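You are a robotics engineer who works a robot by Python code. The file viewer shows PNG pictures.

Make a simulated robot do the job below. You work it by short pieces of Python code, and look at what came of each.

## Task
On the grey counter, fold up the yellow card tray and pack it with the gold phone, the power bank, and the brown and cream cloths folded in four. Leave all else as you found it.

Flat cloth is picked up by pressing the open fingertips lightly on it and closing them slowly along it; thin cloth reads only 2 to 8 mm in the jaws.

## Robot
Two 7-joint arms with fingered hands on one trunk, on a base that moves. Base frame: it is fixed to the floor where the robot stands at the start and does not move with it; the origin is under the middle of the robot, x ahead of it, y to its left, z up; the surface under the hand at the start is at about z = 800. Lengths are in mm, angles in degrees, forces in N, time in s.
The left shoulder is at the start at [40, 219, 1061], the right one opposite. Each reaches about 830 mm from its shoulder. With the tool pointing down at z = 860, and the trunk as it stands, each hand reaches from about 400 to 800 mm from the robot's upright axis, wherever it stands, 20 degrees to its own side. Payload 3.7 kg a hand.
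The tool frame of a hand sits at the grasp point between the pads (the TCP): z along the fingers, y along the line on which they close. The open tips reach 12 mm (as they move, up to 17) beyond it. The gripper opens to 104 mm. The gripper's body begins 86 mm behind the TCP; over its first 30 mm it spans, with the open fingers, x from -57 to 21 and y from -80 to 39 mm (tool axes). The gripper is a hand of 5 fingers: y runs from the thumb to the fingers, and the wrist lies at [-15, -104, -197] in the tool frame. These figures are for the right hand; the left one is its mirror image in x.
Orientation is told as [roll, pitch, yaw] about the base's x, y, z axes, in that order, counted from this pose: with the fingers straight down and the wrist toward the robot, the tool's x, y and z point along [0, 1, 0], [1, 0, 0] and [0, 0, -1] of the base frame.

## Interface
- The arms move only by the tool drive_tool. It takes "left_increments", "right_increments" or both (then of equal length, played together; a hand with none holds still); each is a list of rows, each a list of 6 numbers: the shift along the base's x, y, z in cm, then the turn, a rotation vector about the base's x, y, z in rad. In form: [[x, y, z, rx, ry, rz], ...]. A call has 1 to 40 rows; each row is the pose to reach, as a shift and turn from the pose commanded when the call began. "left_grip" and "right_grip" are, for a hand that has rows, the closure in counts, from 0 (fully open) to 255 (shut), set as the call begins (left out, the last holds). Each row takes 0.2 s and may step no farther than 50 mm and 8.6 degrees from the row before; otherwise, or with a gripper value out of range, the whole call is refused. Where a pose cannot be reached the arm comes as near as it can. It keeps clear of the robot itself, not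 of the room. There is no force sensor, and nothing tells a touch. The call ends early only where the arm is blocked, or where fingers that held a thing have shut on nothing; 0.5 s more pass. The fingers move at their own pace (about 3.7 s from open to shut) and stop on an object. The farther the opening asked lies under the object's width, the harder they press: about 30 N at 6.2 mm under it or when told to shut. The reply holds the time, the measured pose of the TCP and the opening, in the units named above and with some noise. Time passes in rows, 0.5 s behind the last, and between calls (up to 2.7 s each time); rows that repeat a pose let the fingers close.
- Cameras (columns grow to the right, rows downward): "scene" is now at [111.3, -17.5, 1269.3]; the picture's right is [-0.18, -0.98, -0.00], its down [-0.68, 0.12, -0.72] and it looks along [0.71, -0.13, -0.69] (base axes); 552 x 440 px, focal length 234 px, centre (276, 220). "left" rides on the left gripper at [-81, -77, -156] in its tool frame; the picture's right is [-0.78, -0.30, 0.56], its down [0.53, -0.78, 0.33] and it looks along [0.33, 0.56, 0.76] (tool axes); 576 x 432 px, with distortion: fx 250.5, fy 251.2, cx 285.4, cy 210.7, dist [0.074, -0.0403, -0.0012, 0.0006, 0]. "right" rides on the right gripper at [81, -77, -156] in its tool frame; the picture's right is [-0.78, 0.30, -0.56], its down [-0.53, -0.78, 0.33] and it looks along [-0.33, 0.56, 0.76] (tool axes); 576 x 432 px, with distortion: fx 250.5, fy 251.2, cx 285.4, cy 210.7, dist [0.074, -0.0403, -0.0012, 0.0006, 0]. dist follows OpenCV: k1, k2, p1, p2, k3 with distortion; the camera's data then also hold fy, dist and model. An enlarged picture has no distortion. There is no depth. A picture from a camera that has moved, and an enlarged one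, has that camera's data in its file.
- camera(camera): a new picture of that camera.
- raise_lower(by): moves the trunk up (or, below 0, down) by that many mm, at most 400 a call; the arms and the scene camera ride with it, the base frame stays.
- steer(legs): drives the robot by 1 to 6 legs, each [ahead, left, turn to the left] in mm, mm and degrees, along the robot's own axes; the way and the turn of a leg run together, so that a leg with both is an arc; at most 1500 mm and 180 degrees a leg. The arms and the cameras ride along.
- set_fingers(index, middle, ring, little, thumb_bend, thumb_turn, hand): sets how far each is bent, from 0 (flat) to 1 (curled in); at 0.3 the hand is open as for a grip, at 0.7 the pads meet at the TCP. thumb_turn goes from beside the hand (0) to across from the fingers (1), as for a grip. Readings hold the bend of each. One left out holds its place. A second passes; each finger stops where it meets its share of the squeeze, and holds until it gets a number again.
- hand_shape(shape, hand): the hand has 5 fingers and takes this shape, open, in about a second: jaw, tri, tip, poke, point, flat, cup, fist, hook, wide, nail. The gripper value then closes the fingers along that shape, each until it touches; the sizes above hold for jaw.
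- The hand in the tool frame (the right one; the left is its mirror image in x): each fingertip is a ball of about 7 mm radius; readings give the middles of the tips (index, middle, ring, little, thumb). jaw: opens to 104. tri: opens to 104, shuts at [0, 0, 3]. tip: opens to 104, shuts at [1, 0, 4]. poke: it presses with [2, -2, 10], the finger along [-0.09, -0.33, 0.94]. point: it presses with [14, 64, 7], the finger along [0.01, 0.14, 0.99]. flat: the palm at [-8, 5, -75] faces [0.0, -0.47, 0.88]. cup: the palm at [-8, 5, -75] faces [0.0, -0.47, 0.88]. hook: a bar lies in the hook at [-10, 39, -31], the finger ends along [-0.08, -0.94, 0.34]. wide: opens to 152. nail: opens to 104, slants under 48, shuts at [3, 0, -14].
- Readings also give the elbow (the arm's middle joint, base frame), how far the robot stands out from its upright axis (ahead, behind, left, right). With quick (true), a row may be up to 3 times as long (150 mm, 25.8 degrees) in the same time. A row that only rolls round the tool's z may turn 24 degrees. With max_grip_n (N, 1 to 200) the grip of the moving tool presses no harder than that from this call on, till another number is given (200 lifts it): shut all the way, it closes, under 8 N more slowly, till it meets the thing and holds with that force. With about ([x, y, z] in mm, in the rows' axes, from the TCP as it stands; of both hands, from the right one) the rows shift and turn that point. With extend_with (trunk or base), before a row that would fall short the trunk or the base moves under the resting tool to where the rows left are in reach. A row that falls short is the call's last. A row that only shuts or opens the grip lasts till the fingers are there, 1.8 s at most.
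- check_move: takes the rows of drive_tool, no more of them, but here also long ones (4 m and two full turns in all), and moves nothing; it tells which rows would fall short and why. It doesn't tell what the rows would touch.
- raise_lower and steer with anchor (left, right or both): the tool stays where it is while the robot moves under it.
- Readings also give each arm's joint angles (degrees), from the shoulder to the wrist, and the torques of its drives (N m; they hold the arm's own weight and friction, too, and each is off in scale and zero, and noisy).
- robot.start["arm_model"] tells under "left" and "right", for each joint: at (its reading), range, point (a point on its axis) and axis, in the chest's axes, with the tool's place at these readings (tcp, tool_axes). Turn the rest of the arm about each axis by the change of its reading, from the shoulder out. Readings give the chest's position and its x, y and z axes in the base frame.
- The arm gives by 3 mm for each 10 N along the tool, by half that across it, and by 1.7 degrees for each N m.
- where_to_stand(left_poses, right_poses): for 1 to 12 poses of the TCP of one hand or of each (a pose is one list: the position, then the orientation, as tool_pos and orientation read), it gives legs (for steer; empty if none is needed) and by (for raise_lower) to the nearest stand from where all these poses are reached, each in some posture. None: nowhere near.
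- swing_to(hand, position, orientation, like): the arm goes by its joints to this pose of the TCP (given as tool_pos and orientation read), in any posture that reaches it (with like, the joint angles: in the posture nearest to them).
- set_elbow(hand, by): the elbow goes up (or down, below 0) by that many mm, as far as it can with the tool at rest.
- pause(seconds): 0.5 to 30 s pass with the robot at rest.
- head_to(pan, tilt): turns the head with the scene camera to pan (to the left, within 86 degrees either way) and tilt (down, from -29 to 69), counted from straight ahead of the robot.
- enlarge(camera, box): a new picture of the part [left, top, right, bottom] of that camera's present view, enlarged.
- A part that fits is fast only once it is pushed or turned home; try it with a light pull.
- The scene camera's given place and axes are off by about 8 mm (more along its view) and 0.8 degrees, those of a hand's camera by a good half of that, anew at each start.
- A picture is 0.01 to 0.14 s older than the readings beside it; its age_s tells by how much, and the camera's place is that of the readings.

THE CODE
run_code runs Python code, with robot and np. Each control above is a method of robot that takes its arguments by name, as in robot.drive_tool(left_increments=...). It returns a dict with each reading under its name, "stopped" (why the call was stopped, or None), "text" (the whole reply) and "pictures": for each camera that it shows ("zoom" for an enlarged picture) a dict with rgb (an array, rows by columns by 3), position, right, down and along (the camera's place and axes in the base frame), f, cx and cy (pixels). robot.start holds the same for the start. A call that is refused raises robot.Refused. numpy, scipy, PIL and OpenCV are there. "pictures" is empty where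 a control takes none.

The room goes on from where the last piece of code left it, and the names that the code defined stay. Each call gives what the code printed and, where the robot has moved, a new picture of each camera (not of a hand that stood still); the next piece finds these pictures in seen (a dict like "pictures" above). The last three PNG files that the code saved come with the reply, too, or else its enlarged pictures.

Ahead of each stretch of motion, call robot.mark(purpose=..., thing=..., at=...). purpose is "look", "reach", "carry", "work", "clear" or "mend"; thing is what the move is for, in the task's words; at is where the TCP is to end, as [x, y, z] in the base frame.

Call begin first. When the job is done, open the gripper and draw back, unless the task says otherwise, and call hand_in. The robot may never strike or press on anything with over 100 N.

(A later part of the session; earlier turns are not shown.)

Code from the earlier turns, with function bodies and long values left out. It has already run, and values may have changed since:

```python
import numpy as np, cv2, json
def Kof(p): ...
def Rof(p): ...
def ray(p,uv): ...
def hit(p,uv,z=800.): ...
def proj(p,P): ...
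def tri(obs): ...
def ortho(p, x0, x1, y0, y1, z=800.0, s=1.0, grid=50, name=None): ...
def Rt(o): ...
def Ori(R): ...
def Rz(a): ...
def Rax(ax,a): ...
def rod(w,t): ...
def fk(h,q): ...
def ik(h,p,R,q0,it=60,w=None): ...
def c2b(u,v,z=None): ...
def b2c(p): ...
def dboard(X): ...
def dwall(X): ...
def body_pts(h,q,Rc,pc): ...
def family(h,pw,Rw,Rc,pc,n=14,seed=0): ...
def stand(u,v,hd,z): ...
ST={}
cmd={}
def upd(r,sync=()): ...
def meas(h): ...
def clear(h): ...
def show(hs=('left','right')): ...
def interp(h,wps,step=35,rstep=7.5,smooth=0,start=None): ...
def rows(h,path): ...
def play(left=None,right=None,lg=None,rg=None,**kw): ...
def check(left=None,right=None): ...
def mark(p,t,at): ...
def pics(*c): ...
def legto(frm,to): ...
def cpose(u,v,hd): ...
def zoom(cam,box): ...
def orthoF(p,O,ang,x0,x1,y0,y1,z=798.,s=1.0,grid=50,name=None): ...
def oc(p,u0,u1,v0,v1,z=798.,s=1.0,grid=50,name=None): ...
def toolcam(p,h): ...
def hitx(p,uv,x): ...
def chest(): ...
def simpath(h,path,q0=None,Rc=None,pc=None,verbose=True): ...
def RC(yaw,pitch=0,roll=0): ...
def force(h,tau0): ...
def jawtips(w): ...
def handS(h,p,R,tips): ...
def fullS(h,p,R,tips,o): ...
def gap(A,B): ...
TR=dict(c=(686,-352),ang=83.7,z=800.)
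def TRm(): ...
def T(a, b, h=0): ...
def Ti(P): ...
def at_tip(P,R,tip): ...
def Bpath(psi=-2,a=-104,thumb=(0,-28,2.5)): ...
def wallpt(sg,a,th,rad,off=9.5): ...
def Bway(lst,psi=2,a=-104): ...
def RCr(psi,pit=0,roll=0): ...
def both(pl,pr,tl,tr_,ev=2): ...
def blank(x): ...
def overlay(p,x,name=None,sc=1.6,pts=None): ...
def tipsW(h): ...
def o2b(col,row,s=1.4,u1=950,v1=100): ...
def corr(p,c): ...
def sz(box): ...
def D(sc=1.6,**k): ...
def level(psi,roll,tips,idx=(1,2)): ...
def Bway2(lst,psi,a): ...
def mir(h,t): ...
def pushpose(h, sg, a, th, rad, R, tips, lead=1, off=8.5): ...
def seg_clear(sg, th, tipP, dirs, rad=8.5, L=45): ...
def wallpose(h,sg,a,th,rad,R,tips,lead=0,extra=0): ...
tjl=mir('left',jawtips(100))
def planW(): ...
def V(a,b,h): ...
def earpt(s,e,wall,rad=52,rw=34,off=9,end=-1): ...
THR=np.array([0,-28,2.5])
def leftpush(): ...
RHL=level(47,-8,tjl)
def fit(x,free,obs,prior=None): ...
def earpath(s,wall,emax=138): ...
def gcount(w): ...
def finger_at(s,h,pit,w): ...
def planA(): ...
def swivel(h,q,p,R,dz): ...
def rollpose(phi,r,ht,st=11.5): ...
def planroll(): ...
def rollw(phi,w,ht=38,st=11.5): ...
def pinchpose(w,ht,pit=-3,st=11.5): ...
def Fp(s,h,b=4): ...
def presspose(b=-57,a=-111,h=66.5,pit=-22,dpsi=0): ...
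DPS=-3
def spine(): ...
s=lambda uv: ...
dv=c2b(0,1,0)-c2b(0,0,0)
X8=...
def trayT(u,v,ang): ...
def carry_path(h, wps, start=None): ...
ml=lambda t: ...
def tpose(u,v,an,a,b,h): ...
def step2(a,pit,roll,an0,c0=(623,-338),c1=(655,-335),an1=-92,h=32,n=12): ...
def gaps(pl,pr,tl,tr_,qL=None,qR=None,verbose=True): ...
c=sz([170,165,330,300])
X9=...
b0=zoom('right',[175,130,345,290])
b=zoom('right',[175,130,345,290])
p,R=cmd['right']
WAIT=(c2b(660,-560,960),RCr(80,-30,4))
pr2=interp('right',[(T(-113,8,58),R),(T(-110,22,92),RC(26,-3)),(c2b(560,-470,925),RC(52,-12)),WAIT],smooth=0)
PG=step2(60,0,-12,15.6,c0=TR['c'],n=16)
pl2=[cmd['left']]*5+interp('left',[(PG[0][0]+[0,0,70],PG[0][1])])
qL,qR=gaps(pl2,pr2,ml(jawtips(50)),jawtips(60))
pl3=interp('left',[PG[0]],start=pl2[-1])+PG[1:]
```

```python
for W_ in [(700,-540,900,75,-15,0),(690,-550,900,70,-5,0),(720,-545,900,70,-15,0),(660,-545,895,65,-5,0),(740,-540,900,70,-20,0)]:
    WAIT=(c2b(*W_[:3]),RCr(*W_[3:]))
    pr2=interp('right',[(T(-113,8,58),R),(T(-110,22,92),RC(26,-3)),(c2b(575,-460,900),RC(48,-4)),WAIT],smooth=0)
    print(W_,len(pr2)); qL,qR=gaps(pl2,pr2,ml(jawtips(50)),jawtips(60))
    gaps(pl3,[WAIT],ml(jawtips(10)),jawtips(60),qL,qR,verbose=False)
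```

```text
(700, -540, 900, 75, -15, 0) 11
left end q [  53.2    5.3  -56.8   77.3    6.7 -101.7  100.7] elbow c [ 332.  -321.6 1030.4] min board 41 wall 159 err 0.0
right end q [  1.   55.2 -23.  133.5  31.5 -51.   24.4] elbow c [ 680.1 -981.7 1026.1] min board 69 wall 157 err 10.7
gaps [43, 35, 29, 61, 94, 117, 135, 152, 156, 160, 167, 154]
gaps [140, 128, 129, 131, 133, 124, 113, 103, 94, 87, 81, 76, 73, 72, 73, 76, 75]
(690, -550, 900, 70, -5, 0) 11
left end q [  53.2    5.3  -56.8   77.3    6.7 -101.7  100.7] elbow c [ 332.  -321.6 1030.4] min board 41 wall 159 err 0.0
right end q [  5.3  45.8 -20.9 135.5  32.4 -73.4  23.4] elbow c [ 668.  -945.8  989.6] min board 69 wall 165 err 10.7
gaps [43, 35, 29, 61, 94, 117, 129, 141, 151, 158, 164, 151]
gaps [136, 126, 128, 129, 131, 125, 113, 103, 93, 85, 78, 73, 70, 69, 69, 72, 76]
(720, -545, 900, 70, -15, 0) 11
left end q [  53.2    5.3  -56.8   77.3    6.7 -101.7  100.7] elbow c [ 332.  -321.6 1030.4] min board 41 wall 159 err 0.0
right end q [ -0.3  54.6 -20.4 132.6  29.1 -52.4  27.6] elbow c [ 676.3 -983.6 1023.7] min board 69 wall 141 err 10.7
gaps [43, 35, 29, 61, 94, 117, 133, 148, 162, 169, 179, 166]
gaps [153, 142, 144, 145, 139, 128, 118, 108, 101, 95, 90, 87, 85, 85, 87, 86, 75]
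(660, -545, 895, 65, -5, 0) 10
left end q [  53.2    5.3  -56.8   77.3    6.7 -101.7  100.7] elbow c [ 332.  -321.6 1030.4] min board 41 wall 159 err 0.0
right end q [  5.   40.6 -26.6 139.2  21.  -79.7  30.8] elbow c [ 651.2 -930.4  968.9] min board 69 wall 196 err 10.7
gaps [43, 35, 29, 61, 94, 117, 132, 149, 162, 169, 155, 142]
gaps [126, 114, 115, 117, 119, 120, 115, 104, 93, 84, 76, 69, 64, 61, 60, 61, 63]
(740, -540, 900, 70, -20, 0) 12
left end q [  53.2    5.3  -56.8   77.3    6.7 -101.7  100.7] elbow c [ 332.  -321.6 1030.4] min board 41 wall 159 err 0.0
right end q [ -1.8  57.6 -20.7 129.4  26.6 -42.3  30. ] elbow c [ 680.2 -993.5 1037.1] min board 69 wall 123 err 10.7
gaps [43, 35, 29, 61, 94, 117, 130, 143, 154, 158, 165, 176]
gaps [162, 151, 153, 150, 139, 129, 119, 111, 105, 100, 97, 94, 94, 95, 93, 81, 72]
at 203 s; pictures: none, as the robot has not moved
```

```python
WAIT=(c2b(710,-540,900),RCr(72,-15,0))
pr2=interp('right',[(T(-113,8,58),RC(24,-3)),(T(-110,22,92),RC(30,-3)),(c2b(575,-460,900),RC(48,-4)),WAIT])
mark('reach','yellow card tray',PG[0][0])
r=upd(robot.hand_shape(shape='jaw',hand='left'))
r=play(left=pl2,right=pr2,lg=gcount(44),rg=157); show()
c=sz([170,165,330,300]); overlay(c,X9,'c.png',sc=1.6,pts=tipsW('left'))
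L=pics('left')[0]; overlay(L,X9,'a.png')
```

```text
t 208.1 stopped None base [165.0, -742.1, 36.0] chest z 1210.3
left pos [ 604.3 -355.8  900.8] c [ 659.  -239.7  900.8] ori [-11.9, 0.0, 87.0] err [-0.4 -1.  -0.2] w 43.4 jaw
    q [53.1, 6.0, -56.7, 78.6, 7.1, -102.3, 100.7] elbow c [ 330.3 -321.3 1029. ] clear board 56 wall 161
right pos [ 598.2 -659.6  900.5] c [ 708.4 -539.5  900.5] ori [0.0, -15.4, 61.4] err [-1.5  0.7  0.5] w 39.2 jaw
    q [12.6, 64.0, -38.5, 134.1, 23.2, -48.0, 41.9] elbow c [ 716.6 -980.8 1067.8] clear board 393 wall 130
at 208 s; pictures: scene, right, left, c.png, a.png
```

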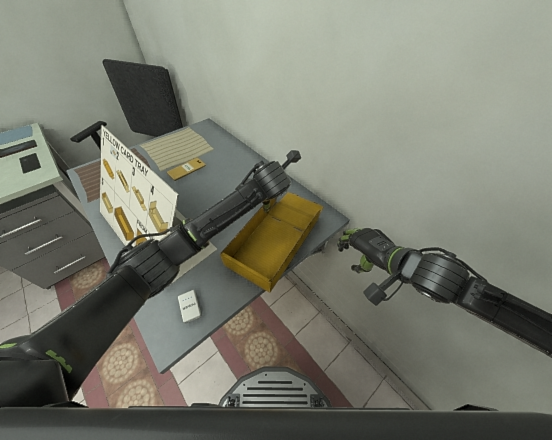

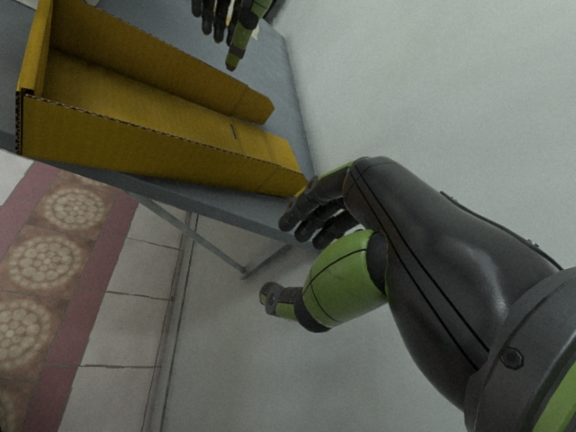

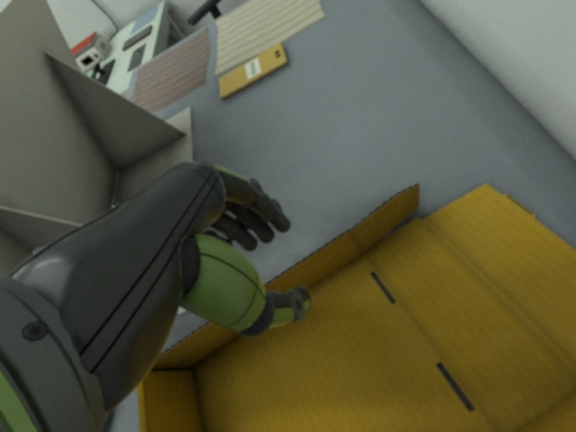

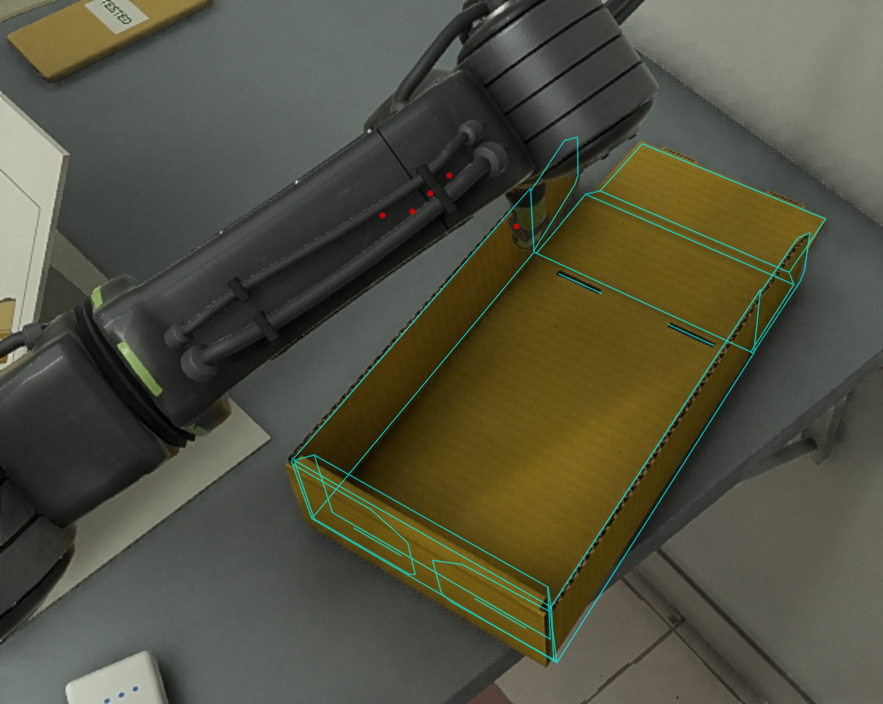

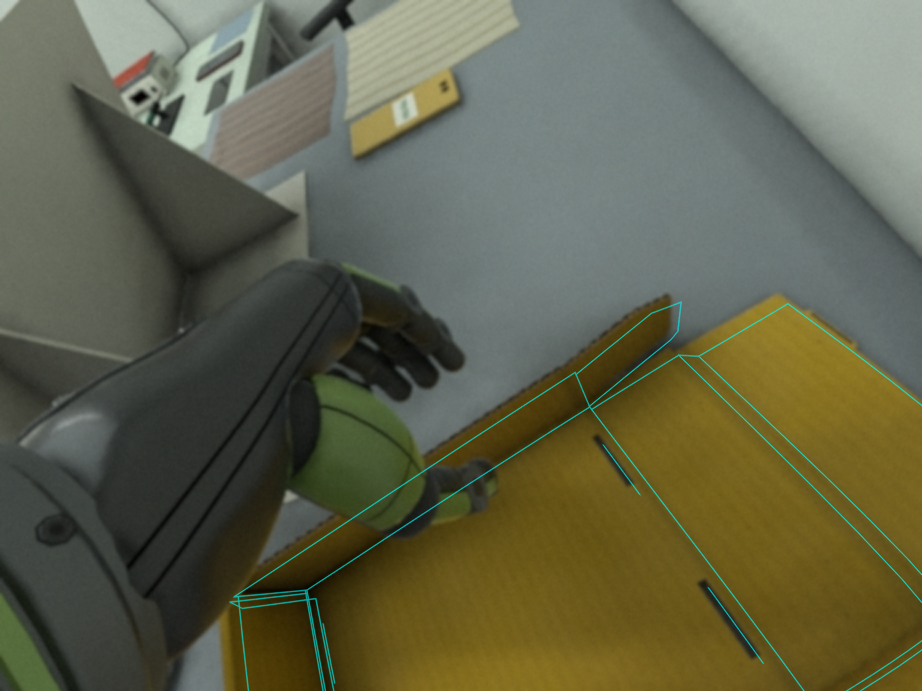

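```python
z1=zoom('left',[120,340,240,431]); z2=zoom('right',[0,0,150,165]); overlay(z1,None,'a.png'); overlay(z2,None,'b.png')
g=(PG[0][0]+V(0,-3,0),PG[0][1])
mark('reach','yellow card tray',g[0])
r=play(left=interp('left',[g],step=25))
r=play(left=[g],lg=255,max_grip_n=14); show(('left',)); print(ST['left_fingertips'])
c=sz([170,165,330,300]); overlay(c,X9,'c.png',sc=1.6)
```

```text
t 211.7 stopped None base [165.0, -742.1, 36.0] chest z 1212.0
left pos [ 603.5 -352.4  831.2] c [ 657.6 -236.5  831.2] ori [-11.9, 0.0, 87.0] err [-1.  -0.6  0.2] w 0.0 jaw
    q [48.5, 5.6, -59.7, 71.2, 4.4, -92.4, 104.1] elbow c [ 321.4 -334.1 1010.1] clear board 62 wall 163
[[-5.8, 7.5, 4.1], [11.5, 5.5, 3.3], [27.1, 2.8, -0.5], [42.9, 4.4, -12.6], [-1.8, -5.2, 2.9]]
at 212 s; pictures: scene, left, a.png, b.png, c.png
```

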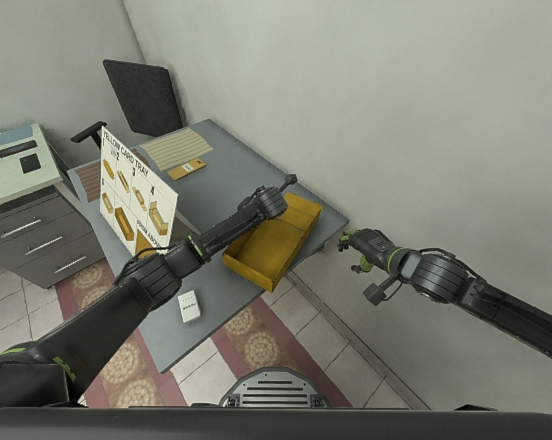

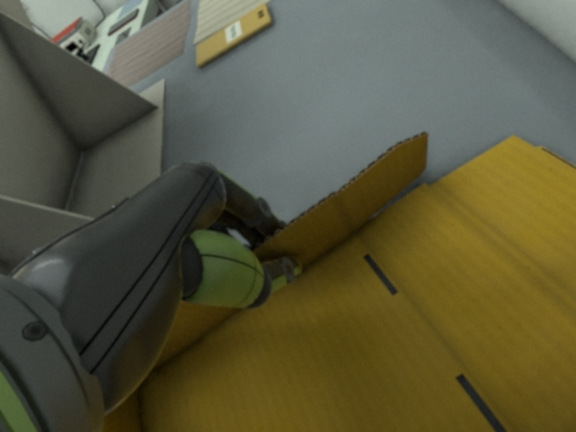

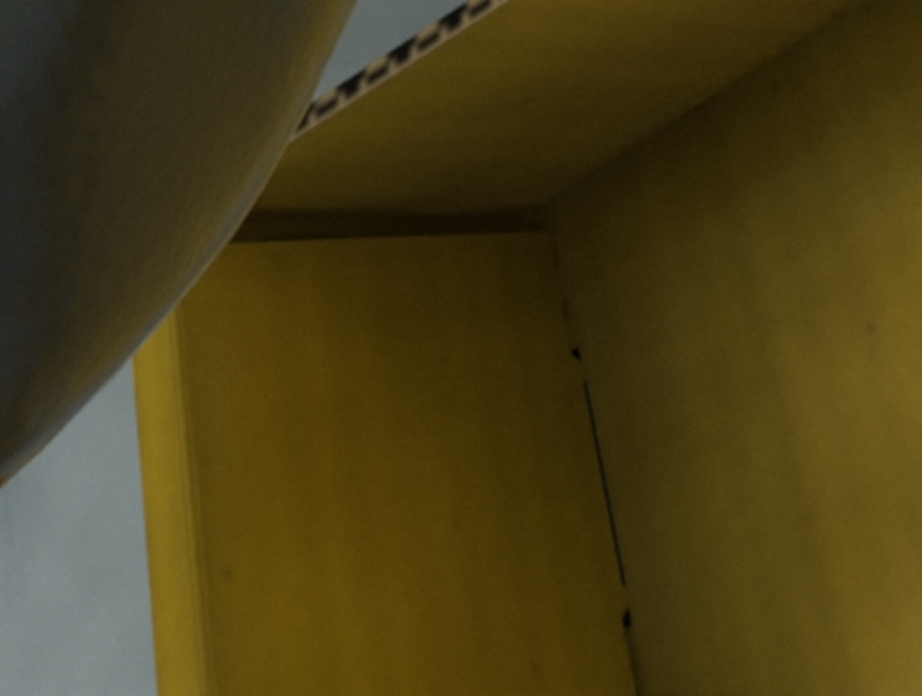

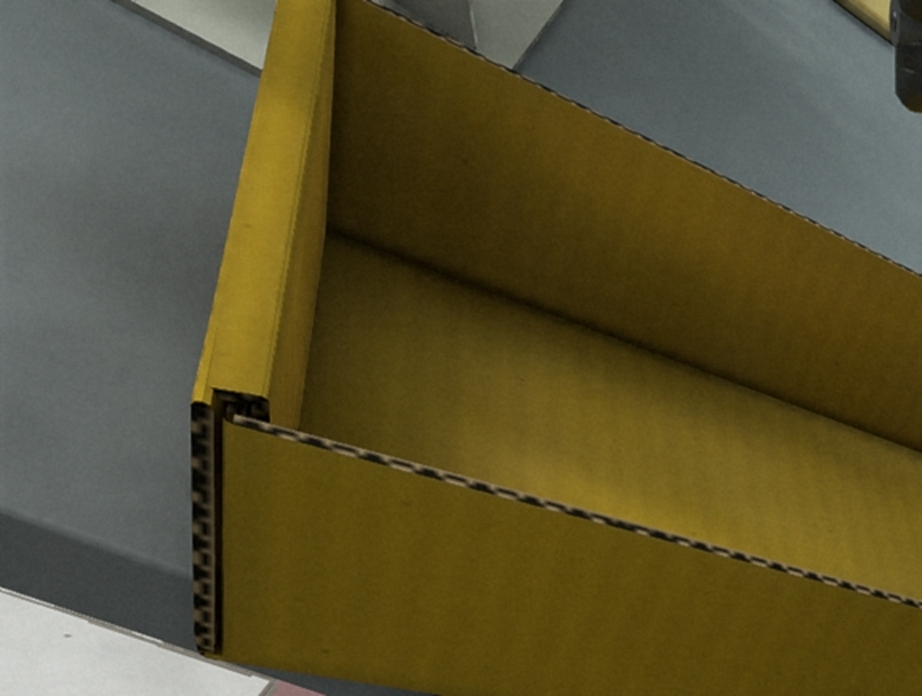

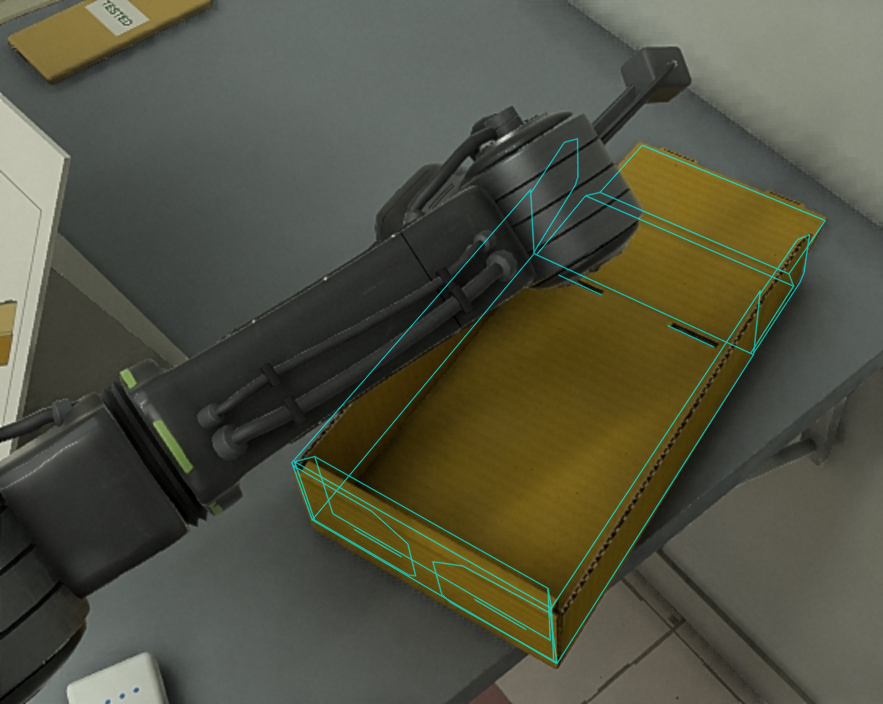

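```python
TR0=dict(TR)
W2=[(624,-335,5,1),(625,-335,-8,1),(627,-334,-21,1),(633,-331,-34,1),(644,-326,-47,1),(657,-318,-60,1),(671,-309,-73,1),(682,-302,-85,1),(685,-300,-92,0)]
for u,v,an,_ in W2: print(round(u+250*np.cos(np.radians(an))+72.5*abs(np.sin(np.radians(an)))),end=' ')
pl4=interp('left',carry_path('left',W2),step=30,rstep=7); print(len(pl4))
qL,qR=gaps(pl4,[cmd['right']],ml(jawtips(5)),jawtips(40))
for cc in [(685,-300),(700,-300),(715,-300)]:
    TR.update(c=cc,ang=88.)
    HL=(at_tip(T(4,-44,7),RHL,tjl[4]),RHL)
    ph=interp('left',[(pl4[-1][0]+[0,0,55],pl4[-1][1]),(HL[0]+[0,0,85],RHL),HL],start=pl4[-1])
    print(cc,b2c(HL[0]),np.round([Ti(HL[0]+RHL@t) for t in tjl])); q2,_=gaps(ph,[cmd['right']],tjl,jawtips(40),qL,qR)
TR.update(TR0)
```

```text
879 883 886 881 868 845 813 776 749 17
left end q [ 61.7  -5.6 -63.7  35.8  77.6 -52.3 -26. ] elbow c [ 391.7 -351.5 1071.6] min board 43 wall 107 err 0.0
right end q [ 13.1  63.8 -38.9 133.   24.1 -47.5  41.2] elbow c [ 717.4 -979.9 1068.6] min board 393 wall 130 err 0.0
gaps [137, 138, 139, 135, 125, 116, 108, 101, 95, 91, 89, 88, 89, 91, 94, 98, 102]
(685, -300) [ 680.3 -251.7  810. ] [[ 87.  36.  10.]
 [ 98.  23.   7.]
 [110.  11.   9.]
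 [119.  -4.  25.]
 [  4. -44.   7.]]
left end q [ 53.3  16.7 -71.4  73.8  24.5 -59.   65.4] elbow c [ 283.5 -288.8 1032.9] min board 10 wall 107 err 0.1
right end q [ 13.1  63.8 -38.9 133.   24.1 -47.5  41.2] elbow c [ 717.4 -979.9 1068.6] min board 393 wall 130 err 0.0
gaps [112, 119, 127, 129, 132, 135, 139, 144, 150, 157, 145, 137, 129]
(700, -300) [ 695.3 -251.7  810. ] [[ 87.  36.  10.]
 [ 98.  23.   7.]
 [110.  11.   9.]
 [119.  -4.  25.]
 [  4. -44.   7.]]
left end q [ 54.5  14.  -71.8  69.5  25.1 -57.8  64.8] elbow c [ 298.7 -294.5 1036.5] min board 12 wall 107 err 0.0
right end q [ 13.1  63.8 -38.9 133.   24.1 -47.5  41.2] elbow c [ 717.4 -979.9 1068.6] min board 393 wall 130 err 0.0
gaps [112, 119, 126, 128, 130, 133, 136, 141, 147, 154, 142, 133, 126]
(715, -300) [ 710.3 -251.7  810. ] [[ 87.  36.  10.]
 [ 98.  23.   7.]
 [110.  11.   9.]
 [119.  -4.  25.]
 [  4. -44.   7.]]
left end q [ 55.8  11.1 -72.2  64.9  25.9 -56.4  64. ] elbow c [ 314.1 -301.1 1040.7] min board 14 wall 107 err 0.0
right end q [ 13.1  63.8 -38.9 133.   24.1 -47.5  41.2] elbow c [ 717.4 -979.9 1068.6] min board 393 wall 130 err 0.0
gaps [112, 119, 126, 127, 129, 131, 134, 139, 144, 152, 140, 131, 124]
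at 212 s; pictures: none, as the robot has not moved
```

```python
print(DPS)
TR.update(c=(690,-303),ang=88.)
RP=planroll()
def rightplan():
    eW=earpath('W',90); eB=earpath('B',90)
    A=planA(); Rl=[RP[1][:2]]+[rollw(*x)[:2] for x in((90,55),(105,55),(120,44),(135,44))]+[pinchpose(31,29),pinchpose(18,24)]
    return eW,eB,A,Rl
eW,eB,A_,Rl=rightplan()
allr=eW+eB+A_+Rl; tw=[40]*(len(eW)+len(eB))+[68]*(len(A_)+1)+[55,55,44,44,31,18]
oR=[];q=qR
for i,ps in enumerate(allr):
    o=simpath('right',interp('right',[ps],start=allr[i-1] if i else cmd['right']),q0=q,verbose=False); q=o[-1][0]; oR.append(o[-1])
print(np.round([o[0] for o in oR][::3]))
for psi,roll,a_,b_ in [(47,-8,4,-44),(47,-8,-15,-44),(60,-8,4,-36),(60,0,4,-36),(70,-8,-5,-25),(70,0,-5,-25),(80,0,-5,-10),(55,0,-5,-38),(47,0,0,-44),(47,8,4,-44)]:
    Rh=level(psi,roll,tjl); HL=(at_tip(T(a_,b_,7),Rh,tjl[4]),Rh)
    ph=interp('left',[(pl4[-1][0]+[0,0,55],pl4[-1][1]),(HL[0]+[0,0,85],Rh),HL],start=pl4[-1])
    o=simpath('left',ph,q0=qL,verbose=False); mb=min(np.min(dboard(x[1])-x[2]) for x in o)
    SL=fullS('left',*HL,tjl,o[-1]); g=[gap(SL,fullS('right',*allr[i],jawtips(tw[i]),oR[i]))[0] for i in range(len(allr))]
    print((psi,roll,a_,b_),'board %.0f'%mb,'gap',min(g),int(np.argmin(g)),len(g),'q',o[-1][0].round(),np.round([Ti(HL[0]+Rh@t) for t in tjl[[0,3]]]).tolist())
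TR.update(TR0)
```

```text
-3
[[ 53.  64. -87.  97.  48.  17.  26.]
 [ 39.  59. -77.  97.  56.  16.   9.]
 [ 32.  49. -66.  96.  63.   7.  -3.]
 [-15.  25. -26. 127.  31. -19. -21.]
 [ -7.  35. -32. 115.  39.  -6. -20.]
 [  5.  34. -37. 106.  42.  -6. -18.]
 [  1.  51. -63.  74.  35.  59.   3.]
 [ 12.  41. -62.  75.  35.  45.   3.]
 [ 11.  47. -56.  92.  40.  34.  -1.]
 [  6.  30. -28. 107.  45. -23. -16.]
 [ 23.  21. -31. 102.  33. -69.  -2.]]
(47, -8, 4, -44) board 12 gap 22 30 33 q [ 54.  16. -72.  73.  24. -59.  66.] [[87.0, 36.0, 10.0], [119.0, -4.0, 25.0]]
(47, -8, -15, -44) board 18 gap 13 30 33 q [ 53.  15. -72.  76.  23. -61.  68.] [[68.0, 36.0, 10.0], [100.0, -4.0, 25.0]]
(60, -8, 4, -36) board 18 gap 22 30 33 q [ 54.  13. -72.  72.  19. -67.  79.] [[103.0, 23.0, 10.0], [125.0, -23.0, 25.0]]
(60, 0, 4, -36) board 24 gap 11 30 33 q [ 58.   9. -76.  66.  21. -72.  77.] [[103.0, 23.0, 8.0], [124.0, -21.0, 30.0]]
(70, -8, -5, -25) board 24 gap 24 17 33 q [ 54.   9. -72.  69.  15. -74.  89.] [[103.0, 16.0, 10.0], [116.0, -33.0, 25.0]]
(70, 0, -5, -25) board 26 gap 12 30 33 q [ 58.   5. -77.  62.  19. -78.  85.] [[103.0, 16.0, 8.0], [116.0, -31.0, 30.0]]
(80, 0, -5, -10) board 28 gap 13 30 33 q [ 59.  -0. -76.  54.  19. -82.  92.] [[108.0, 12.0, 8.0], [113.0, -36.0, 30.0]]
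(55, 0, -5, -38) board 25 gap 2 30 33 q [ 57.  10. -77.  69.  21. -70.  73.] [[88.0, 30.0, 8.0], [113.0, -12.0, 30.0]]
(47, 0, 0, -44) board 22 gap -1 30 33 q [ 57.  12. -77.  70.  24. -65.  66.] [[83.0, 36.0, 8.0], [113.0, -2.0, 30.0]]
(47, 8, 4, -44) board 26 gap -16 30 33 q [ 60.   8. -80.  66.  22. -70.  65.] [[87.0, 36.0, 7.0], [115.0, 1.0, 36.0]]
at 212 s; pictures: none, as the robot has not moved
```

```python
TR.update(c=(690,-303),ang=88.)
for w,psi,roll,a_,b_ in [(60,60,-8,15,-25),(60,70,-8,15,-15),(60,70,-8,10,-25),(60,80,-8,10,-10),(60,80,-14,10,-10),(70,70,-10,10,-20),(40,70,-8,25,-15),(40,80,-10,25,-10),(60,90,-10,10,0),(60,70,-8,10,5),(60,60,-8,15,5)]:
    tl=ml(jawtips(w)); Rh=level(psi,roll,tl); HL=(at_tip(T(a_,b_,7),Rh,tl[4]),Rh)
    ph=interp('left',[(pl4[-1][0]+[0,0,55],pl4[-1][1]),(HL[0]+[0,0,85],Rh),HL],start=pl4[-1])
    o=simpath('left',ph,q0=qL,verbose=False); mb=min(np.min(dboard(x[1])-x[2]) for x in o)
    SL=fullS('left',*HL,tl,o[-1]); g=[gap(SL,fullS('right',*allr[i],jawtips(tw[i]),oR[i])) for i in range(len(allr))]; k=int(np.argmin([x[0] for x in g]))
    print((w,psi,roll,a_,b_),'board %.0f'%mb,'gap',g[k],k,'q',o[-1][0].round(),np.round([Ti(HL[0]+Rh@t) for t in tl[[0,3]]]).tolist())
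TR.update(TR0)
```

```text
(60, 60, -8, 15, -25) board 20 gap (16, 8, 3) 30 q [ 53.  13. -72.  73.  17. -68.  80.] [[79.0, 15.0, 10.0], [102.0, -30.0, 22.0]]
(60, 70, -8, 15, -15) board 24 gap (21, 0, 5) 17 q [ 54.   9. -72.  69.  14. -74.  89.] [[85.0, 14.0, 10.0], [100.0, -35.0, 22.0]]
(60, 70, -8, 10, -25) board 25 gap (18, 8, 3) 30 q [ 53.  10. -72.  72.  14. -75.  90.] [[80.0, 4.0, 10.0], [95.0, -45.0, 22.0]]
(60, 80, -8, 10, -10) board 26 gap (9, 0, 5) 17 q [ 54.   5. -72.  65.  12. -81.  97.] [[83.0, 6.0, 10.0], [90.0, -44.0, 22.0]]
(60, 80, -14, 10, -10) board 25 gap (8, 0, 5) 17 q [ 50.   8. -69.  71.   7. -78. 100.] [[84.0, 5.0, 12.0], [90.0, -46.0, 19.0]]
(70, 70, -10, 10, -20) board 23 gap (24, 8, 3) 30 q [ 52.  10. -71.  71.  13. -73.  90.] [[89.0, 11.0, 10.0], [104.0, -38.0, 22.0]]
(40, 70, -8, 25, -15) board 24 gap (19, 0, 5) 17 q [ 53.   9. -72.  70.  13. -74.  89.] [[76.0, 7.0, 10.0], [91.0, -41.0, 21.0]]
(40, 80, -10, 25, -10) board 25 gap (8, 0, 5) 17 q [ 52.   6. -71.  67.   9. -79.  98.] [[79.0, 3.0, 10.0], [86.0, -47.0, 20.0]]
(60, 90, -10, 10, 0) board 27 gap (1, 0, 6) 17 q [ 54.   1. -71.  61.   9. -85. 105.] [[85.0, 3.0, 11.0], [82.0, -48.0, 21.0]]
(60, 70, -8, 10, 5) board 26 gap (14, 0, 5) 17 q [ 55.   5. -73.  63.  15. -72.  89.] [[80.0, 34.0, 10.0], [95.0, -15.0, 22.0]]
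(60, 60, -8, 15, 5) board 24 gap (17, 8, 4) 30 q [ 56.   7. -73.  63.  18. -65.  79.] [[79.0, 45.0, 10.0], [102.0, 0.0, 22.0]]
at 212 s; pictures: none, as the robot has not moved
```

```python
TR.update(TR0)
W2=[(624,-335,5,1),(625,-335,-8,1),(627,-335,-21,1),(633,-333,-34,1),(645,-329,-47,1),(659,-323,-60,1),(674,-315,-73,1),(686,-309,-85,1),(690,-307,-92,0)]
pl4=interp('left',carry_path('left',W2),step=30,rstep=7)
mark('carry','yellow card tray',pl4[-1][0])
r=play(left=pl4); show()
c=sz([200,175,345,300]); overlay(c,None,'c.png',sc=1.6)
```

```text
t 216.3 stopped None base [165.0, -742.1, 36.0] chest z 1211.0
left pos [ 690.8 -504.5  830.9] c [ 771.2 -370.2  830.9] ori [-12.2, 0.0, -20.3] err [-1.2 -0.  -0.1] w 0.0 jaw
    q [64.1, -4.5, -72.4, 37.4, 84.7, -49.3, -23.2] elbow c [ 391.1 -344.3 1079.1] clear board 56 wall 105
right pos [ 598.3 -659.9  900. ] c [ 708.5 -539.8  900. ] ori [0.0, -15.4, 61.4] err [-1.4  0.4  0. ] w 39.2 jaw
    q [12.5, 63.8, -38.6, 134.0, 23.0, -47.9, 42.0] elbow c [ 715.7 -980.8 1066.9] clear board 392 wall 130
at 216 s; pictures: scene, left, c.png
```

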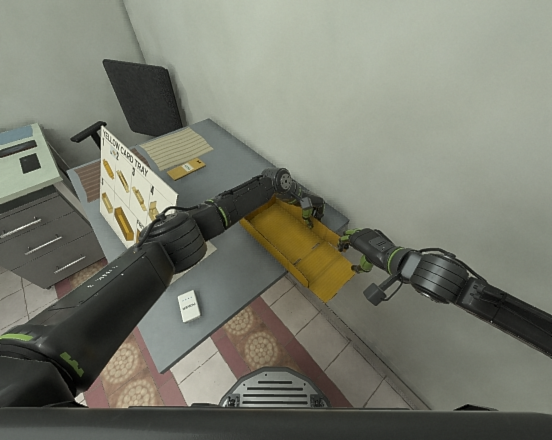

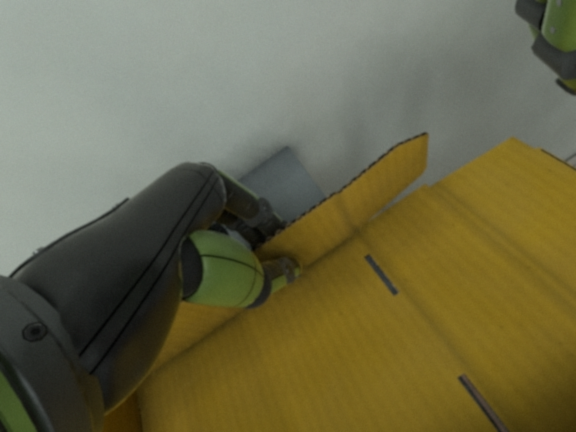

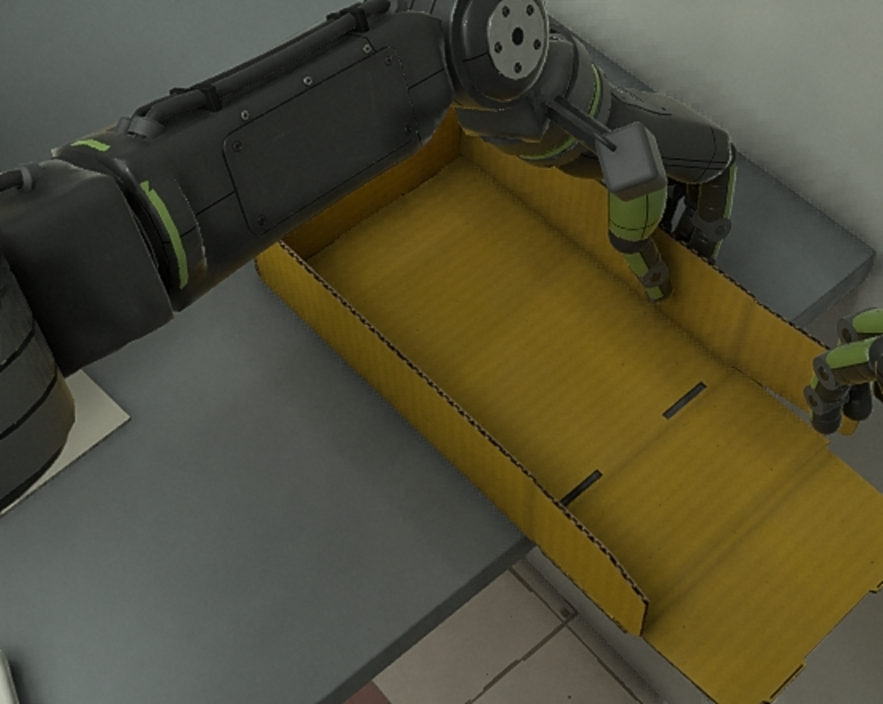

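```python
X10=dict(u=690,v=-307,z=799,ang=88,B=90,W=90,F=90,F1=90,F2=90,eFB=90,eFW=90,N=0,N1=0,N2=0,eNB=-5,eNW=0)
X10=fit(X10,['u','v','ang','B','W','eNB'],[(c,D(sNW=(684,400),cNW=(733,368),eNB2=(648,603),wNB=(556,503),cNB=(531,541),oNW=(828,440),cFB=(260,281)))])
overlay(c,X10,'c.png'); L=pics('left')[0]; overlay(L,X10,'a.png')
for uv in[(531,541),(330,698),(875,253)]: print(b2c(hit(c,s(uv),797)))
```

```text
{'u': 692.2, 'v': -316.0, 'ang': 89.2, 'B': 88.4, 'W': 85.5, 'eNB': 2.4} res [ 1.4  3.5  1.5 12.1  2.1  0.4  1.3]
[[ 610.4 -429.   797. ]]
[[ 482.8 -421.4  797. ]]
[[ 899.  -436.7  797. ]]
at 216 s; pictures: c.png, a.png
```

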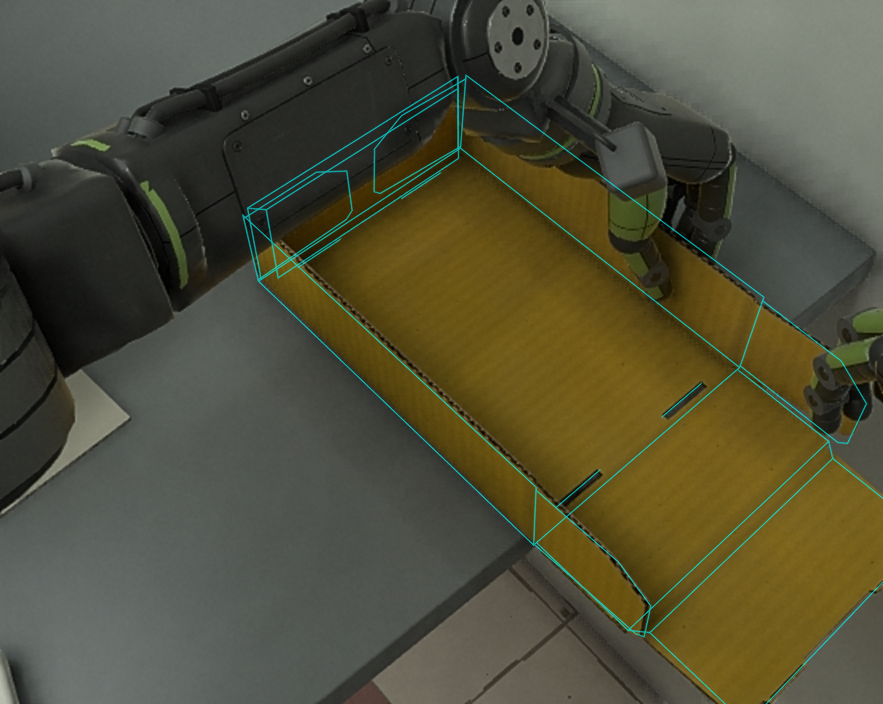

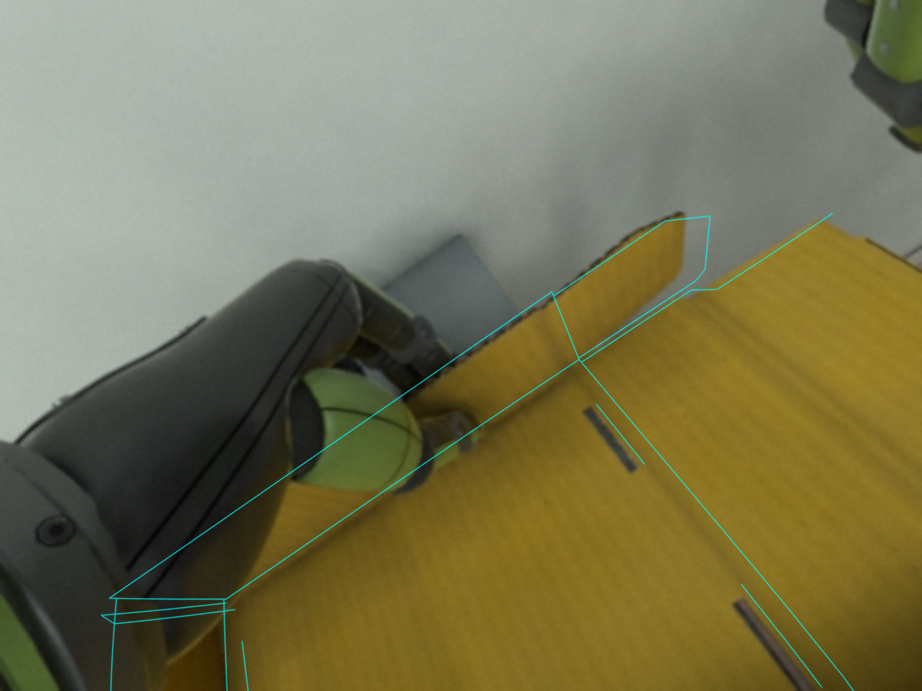

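```python
p,R=cmd['left']; p1=p+8*dv
mark('carry','yellow card tray',p1)
r=play(left=[(p1,R)])
TR.update(c=(692,-306),ang=89.)
tl=ml(jawtips(66)); Rh=level(66,-8,tl); HL=(at_tip(T(12,-15,7),Rh,tl[4]),Rh)
ph=interp('left',[(p1,R,3),(p1+[0,0,52],R),(HL[0]+[0,0,75],Rh),(HL[0]+[0,0,22],Rh)])
gaps(ph,[cmd['right']],tl,jawtips(40))
# lowest tip clearance over the walls while swinging round
print(np.round([min(Ti(pp+RR@t)[2] for t in tl) for pp,RR in ph]))
mark('reach','yellow card tray',HL[0])
r=play(left=ph,lg=gcount(66),max_grip_n=200); show()
c=sz([200,175,345,300]); overlay(c,dict(X10,v=-308),'c.png',sc=1.6,pts=tipsW('left')); print(np.round([Ti(t) for t in tipsW('left')],1))
```

```text
left end q [ 62.2  11.5 -82.9  72.1  24.1 -71.9  92. ] elbow c [ 324.6 -288.5 1066.8] min board 20 wall 102 err 0.0
right end q [ 13.1  64.  -38.8 133.3  24.1 -47.7  41.3] elbow c [ 718.2 -979.7 1068.2] min board 393 wall 129 err 0.0
gaps [102, 102, 102, 111, 116, 121, 119, 117, 116, 116, 116, 118, 121, 126, 132, 141, 131, 122]
[26. 26. 26. 52. 78. 78. 78. 79. 79. 79. 80. 80. 81. 81. 82. 82. 55. 29.]
t 222.1 stopped None base [165.0, -742.1, 36.0] chest z 1211.7
left pos [ 634.  -378.7  832.3] c [ 692.4 -256.8  832.3] ori [-7.7, -2.2, 55.6] err [-1.  -0.5  0.2] w 67.3 jaw
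    q [64.7, 12.0, -87.0, 72.8, 26.8, -71.3, 94.4] elbow c [ 325.  -282.4 1079. ] clear board 31 wall 164
right pos [ 598.3 -659.8  900.1] c [ 708.5 -539.7  900.1] ori [0.0, -15.4, 61.4] err [-1.4  0.5  0.1] w 39.2 jaw
    q [12.4, 63.9, -38.6, 133.9, 22.9, -47.7, 42.0] elbow c [ 715.9 -980.9 1067.9] clear board 393 wall 130
[[ 83.3  20.7  31.2]
 [ 90.2   6.6  28.7]
 [ 97.3  -8.7  31.5]
 [104.1 -24.7  40.9]
 [ 11.9 -16.2  27.9]]
at 222 s; pictures: scene, left, c.png
```

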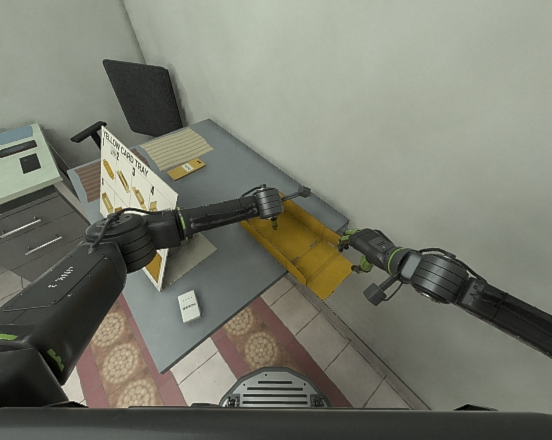

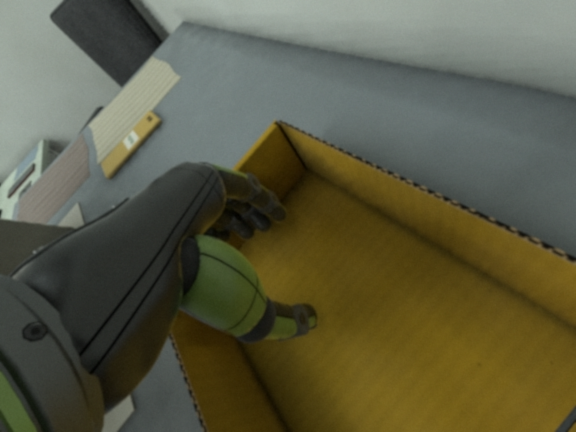

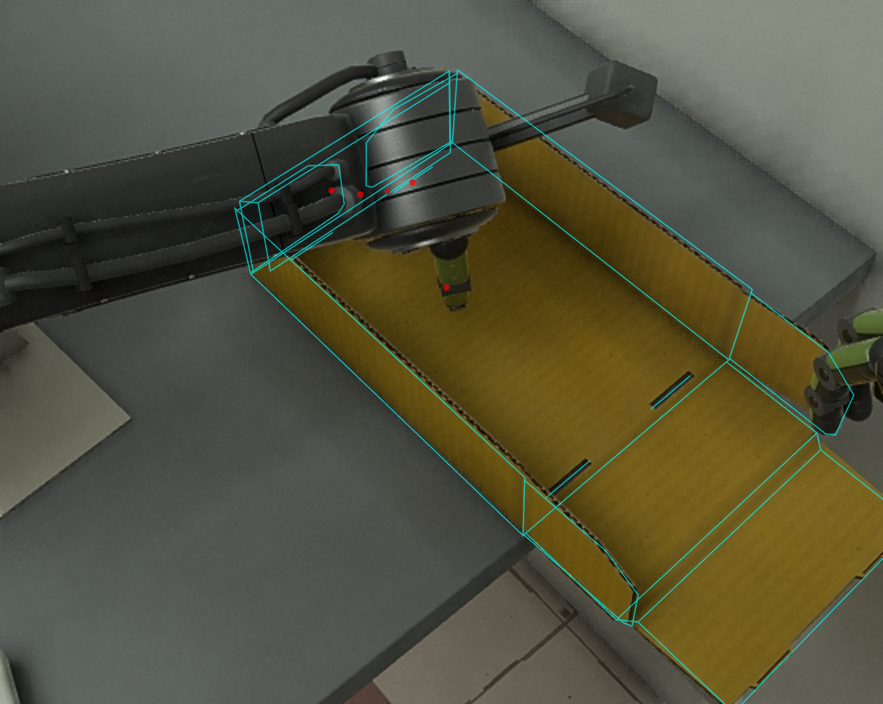

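```python
TR.update(c=(692,-307),ang=89.)
HL=(at_tip(T(4,-15,7),Rh,tl[4]),Rh)
eW=earpath('W',87); 
prW=interp('right',eW,step=30)
plh=interp('left',[(HL[0]+[0,0,8],Rh),(HL[0]+[0,0,-2],Rh),(HL[0]+[0,0,-7],Rh)])
gaps(plh,prW,tl,jawtips(40)); check(right=prW)
print(np.round([[*Ti(pp+RR@THR),min(Ti(pp+RR@t)[2] for t in jawtips(40)[:4])] for pp,RR in prW]))
```

```text
left end q [ 62.    9.9 -88.4  68.8  24.2 -68.3  96.3] elbow c [ 330.4 -295.2 1064.4] min board 36 wall 162 err 0.0
right end q [ 45.8  46.5 -80.   88.8  64.2  11.6   2.5] elbow c [ 754.7 -849.7 1052.5] min board 361 wall 25 err 0.0
gaps [100, 89, 81, 79, 81, 91, 102, 86, 78, 67, 55, 39, 27, 21]
right every row is in reach
right fingertips at the last pose, as now bent (base frame): [[655.0, -477.0, 873.0], [672.0, -481.0, 871.0], [687.0, -486.0, 872.0], [703.0, -495.0, 880.0], [649.0, -518.0, 836.0]]
[[-241.   33.   89.  107.]
 [-223.   52.   88.  109.]
 [-205.   70.   86.  112.]
 [-187.   89.   84.  114.]
 [-169.  107.   83.  117.]
 [-169.  108.   62.   96.]
 [-169.  110.   41.   75.]
 [-170.   82.   42.   76.]
 [-167.   63.   39.   73.]
 [-156.   45.   34.   68.]
 [-140.   33.   32.   66.]
 [-121.   32.   37.   71.]
 [-102.   34.   37.   71.]
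 [ -84.   44.   37.   71.]]
at 222 s; pictures: scene
```

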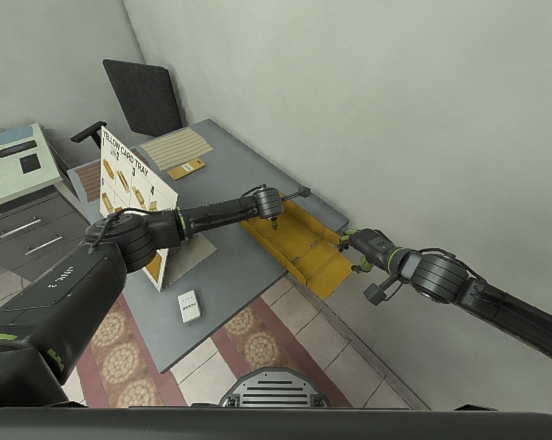

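```python
def earpath2(s_,wall,emax=138,dpsi=0):
    A=TR['ang']; R=RCr(A+1,-42,7) if s_=='W' else RCr(A,-46,-5)
    R0=RCr(A-6,-42,4) if s_=='W' else R
    P=[(at_tip(earpt(s_,0,wall,off=20)+[0,0,50],R0,THR),R0),(at_tip(earpt(s_,0,wall,off=22,rw=42),R0,THR),R0)]
    for e,rw in ((8,42),(30,39),(52,35),(74,33),(96,32),(116,32),(emax,33)):
        Rr=R0 if e<40 else R
        P.append((at_tip(earpt(s_,e,wall+(4 if e<80 else -3),rw=rw),Rr,THR),Rr))
    return P
eW=earpath2('W',87); prW=interp('right',eW,step=30)
gaps(plh,prW,tl,jawtips(40))
mark('work','yellow card tray',prW[-1][0])
r=play(left=plh,right=prW); show()
c=sz([200,175,345,300]); overlay(c,dict(X10,v=-308),'c.png',sc=1.6,pts=tipsW('right'))
```

```text
left end q [ 62.    9.9 -88.4  68.8  24.2 -68.3  96.3] elbow c [ 330.4 -295.2 1064.4] min board 36 wall 162 err 0.0
right end q [ 37.6  44.8 -67.6  88.8  30.8   6.7  30. ] elbow c [ 738.  -858.6 1028.3] min board 361 wall 52 err 0.0
gaps [98, 85, 78, 78, 88, 99, 86, 77, 72, 67, 55, 39, 27, 21]
t 226.1 stopped None base [164.9, -742.1, 36.0] chest z 1211.5
left pos [ 632.4 -385.9  815. ] c [ 692.1 -264.2  815. ] ori [-7.9, -1.5, 55.3] err [-0.8  1.1 11.9] w 66.6 jaw
    q [62.7, 10.7, -86.9, 70.4, 25.7, -69.5, 94.3] elbow c [ 327.3 -290.3 1068.8] clear board 36 wall 164
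right pos [ 654.6 -500.9  856.9] c [ 734.9 -373.2  856.9] ori [9.6, -41.9, 72.8] err [-1.8  0.1  0.3] w 40.8 jaw
    q [36.1, 44.5, -65.6, 89.3, 27.8, 6.1, 32.2] elbow c [ 734.1 -860.4 1023.9] clear board 359 wall 94
at 226 s; pictures: scene, right, left, c.png
```

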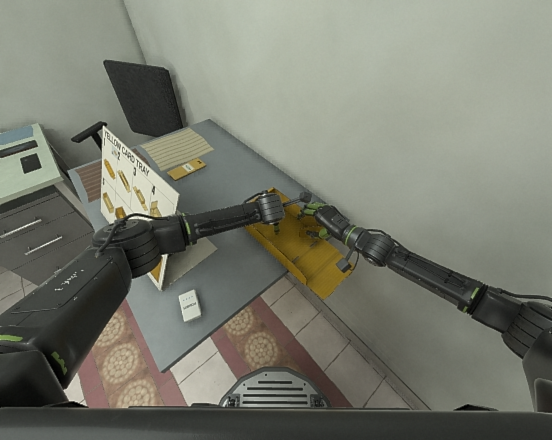

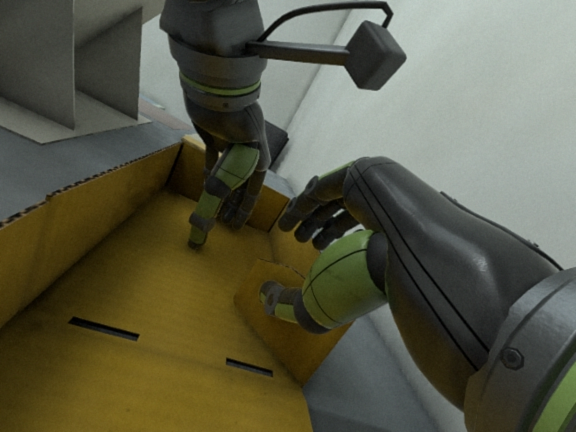

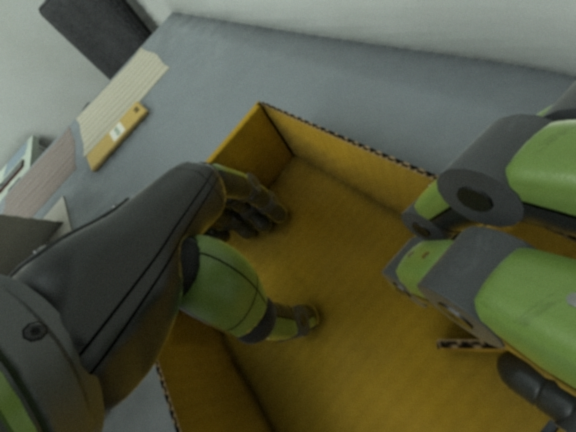

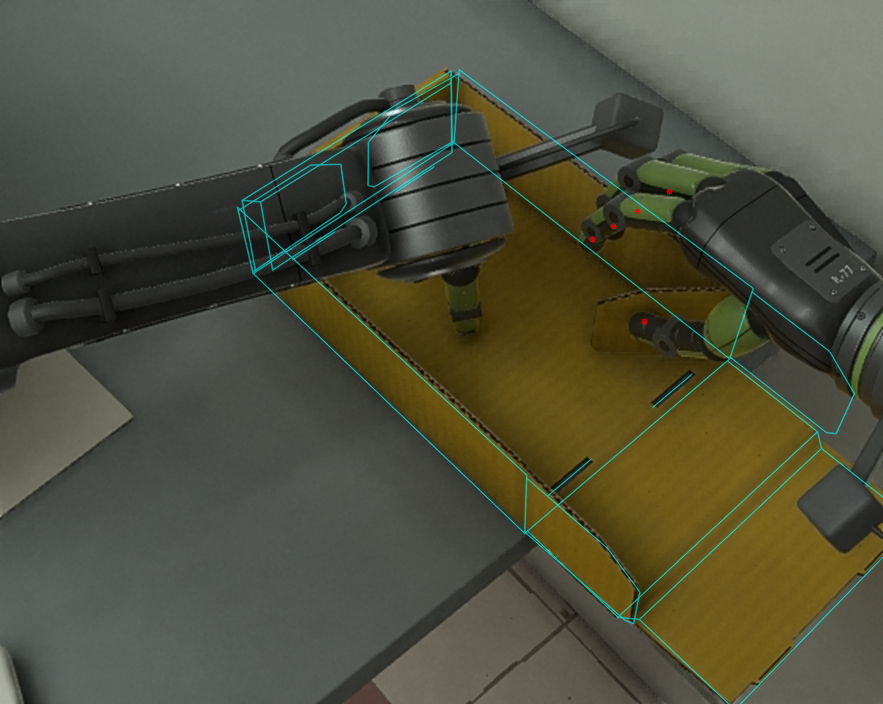

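```python
eB=earpath2('B',88.5); RB=eB[0][1]; RW=eW[-1][1]
th=lambda a_,b_,h_,R_:(at_tip(T(a_,b_,h_),R_,THR),R_)
Rm=RCr(89.5,-44,1)
prB=interp('right',[th(-125,30,42,RW),th(-158,5,62,Rm),th(-169,-50,84,Rm)]+eB,step=32)
gaps([cmd['left']],prB,tl,jawtips(40)); check(right=prB)
mark('work','yellow card tray',prB[-1][0])
r=play(right=prB); show()
c=sz([200,175,345,300]); overlay(c,dict(X10,v=-308),'c.png',sc=1.6,pts=tipsW('right'))
```

```text
left end q [ 61.6   9.4 -87.6  67.9  23.9 -68.2  95.5] elbow c [ 329.5 -298.2 1062.8] min board 40 wall 162 err 0.0
right end q [ 12.2  32.2 -44.4 102.3  11.8  -5.5  14.8] elbow c [ 642.9 -879.7  946.1] min board 291 wall 96 err 0.0
gaps [27, 37, 42, 49, 49, 44, 41, 39, 52, 66, 66, 68, 65, 58, 41, 30, 15]
right every row is in reach
right fingertips at the last pose, as now bent (base frame): [[563.0, -461.0, 873.0], [579.0, -465.0, 875.0], [594.0, -470.0, 880.0], [608.0, -480.0, 891.0], [563.0, -501.0, 836.0]]
t 230.0 stopped None base [165.0, -742.1, 36.0] chest z 1211.7
left pos [ 636.7 -388.6  814.8] c [ 696.9 -266.1  814.8] ori [-8.7, -1.7, 56.1] err [ 3.5 -1.6 11.7] w 66.4 jaw
    q [62.5, 10.1, -86.7, 70.0, 25.1, -69.6, 95.6] elbow c [ 330.  -293.  1067.9] clear board 38 wall 160
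right pos [ 565.9 -484.   856.7] c [ 644.6 -372.8  856.7] ori [-7.2, -46.0, 83.5] err [-1.5  0.5 -0.2] w 40.9 jaw
    q [11.3, 31.6, -43.8, 103.0, 10.3, -6.0, 15.2] elbow c [ 639.9 -880.1  943.1] clear board 289 wall 202
at 230 s; pictures: scene, right, left, c.png
```

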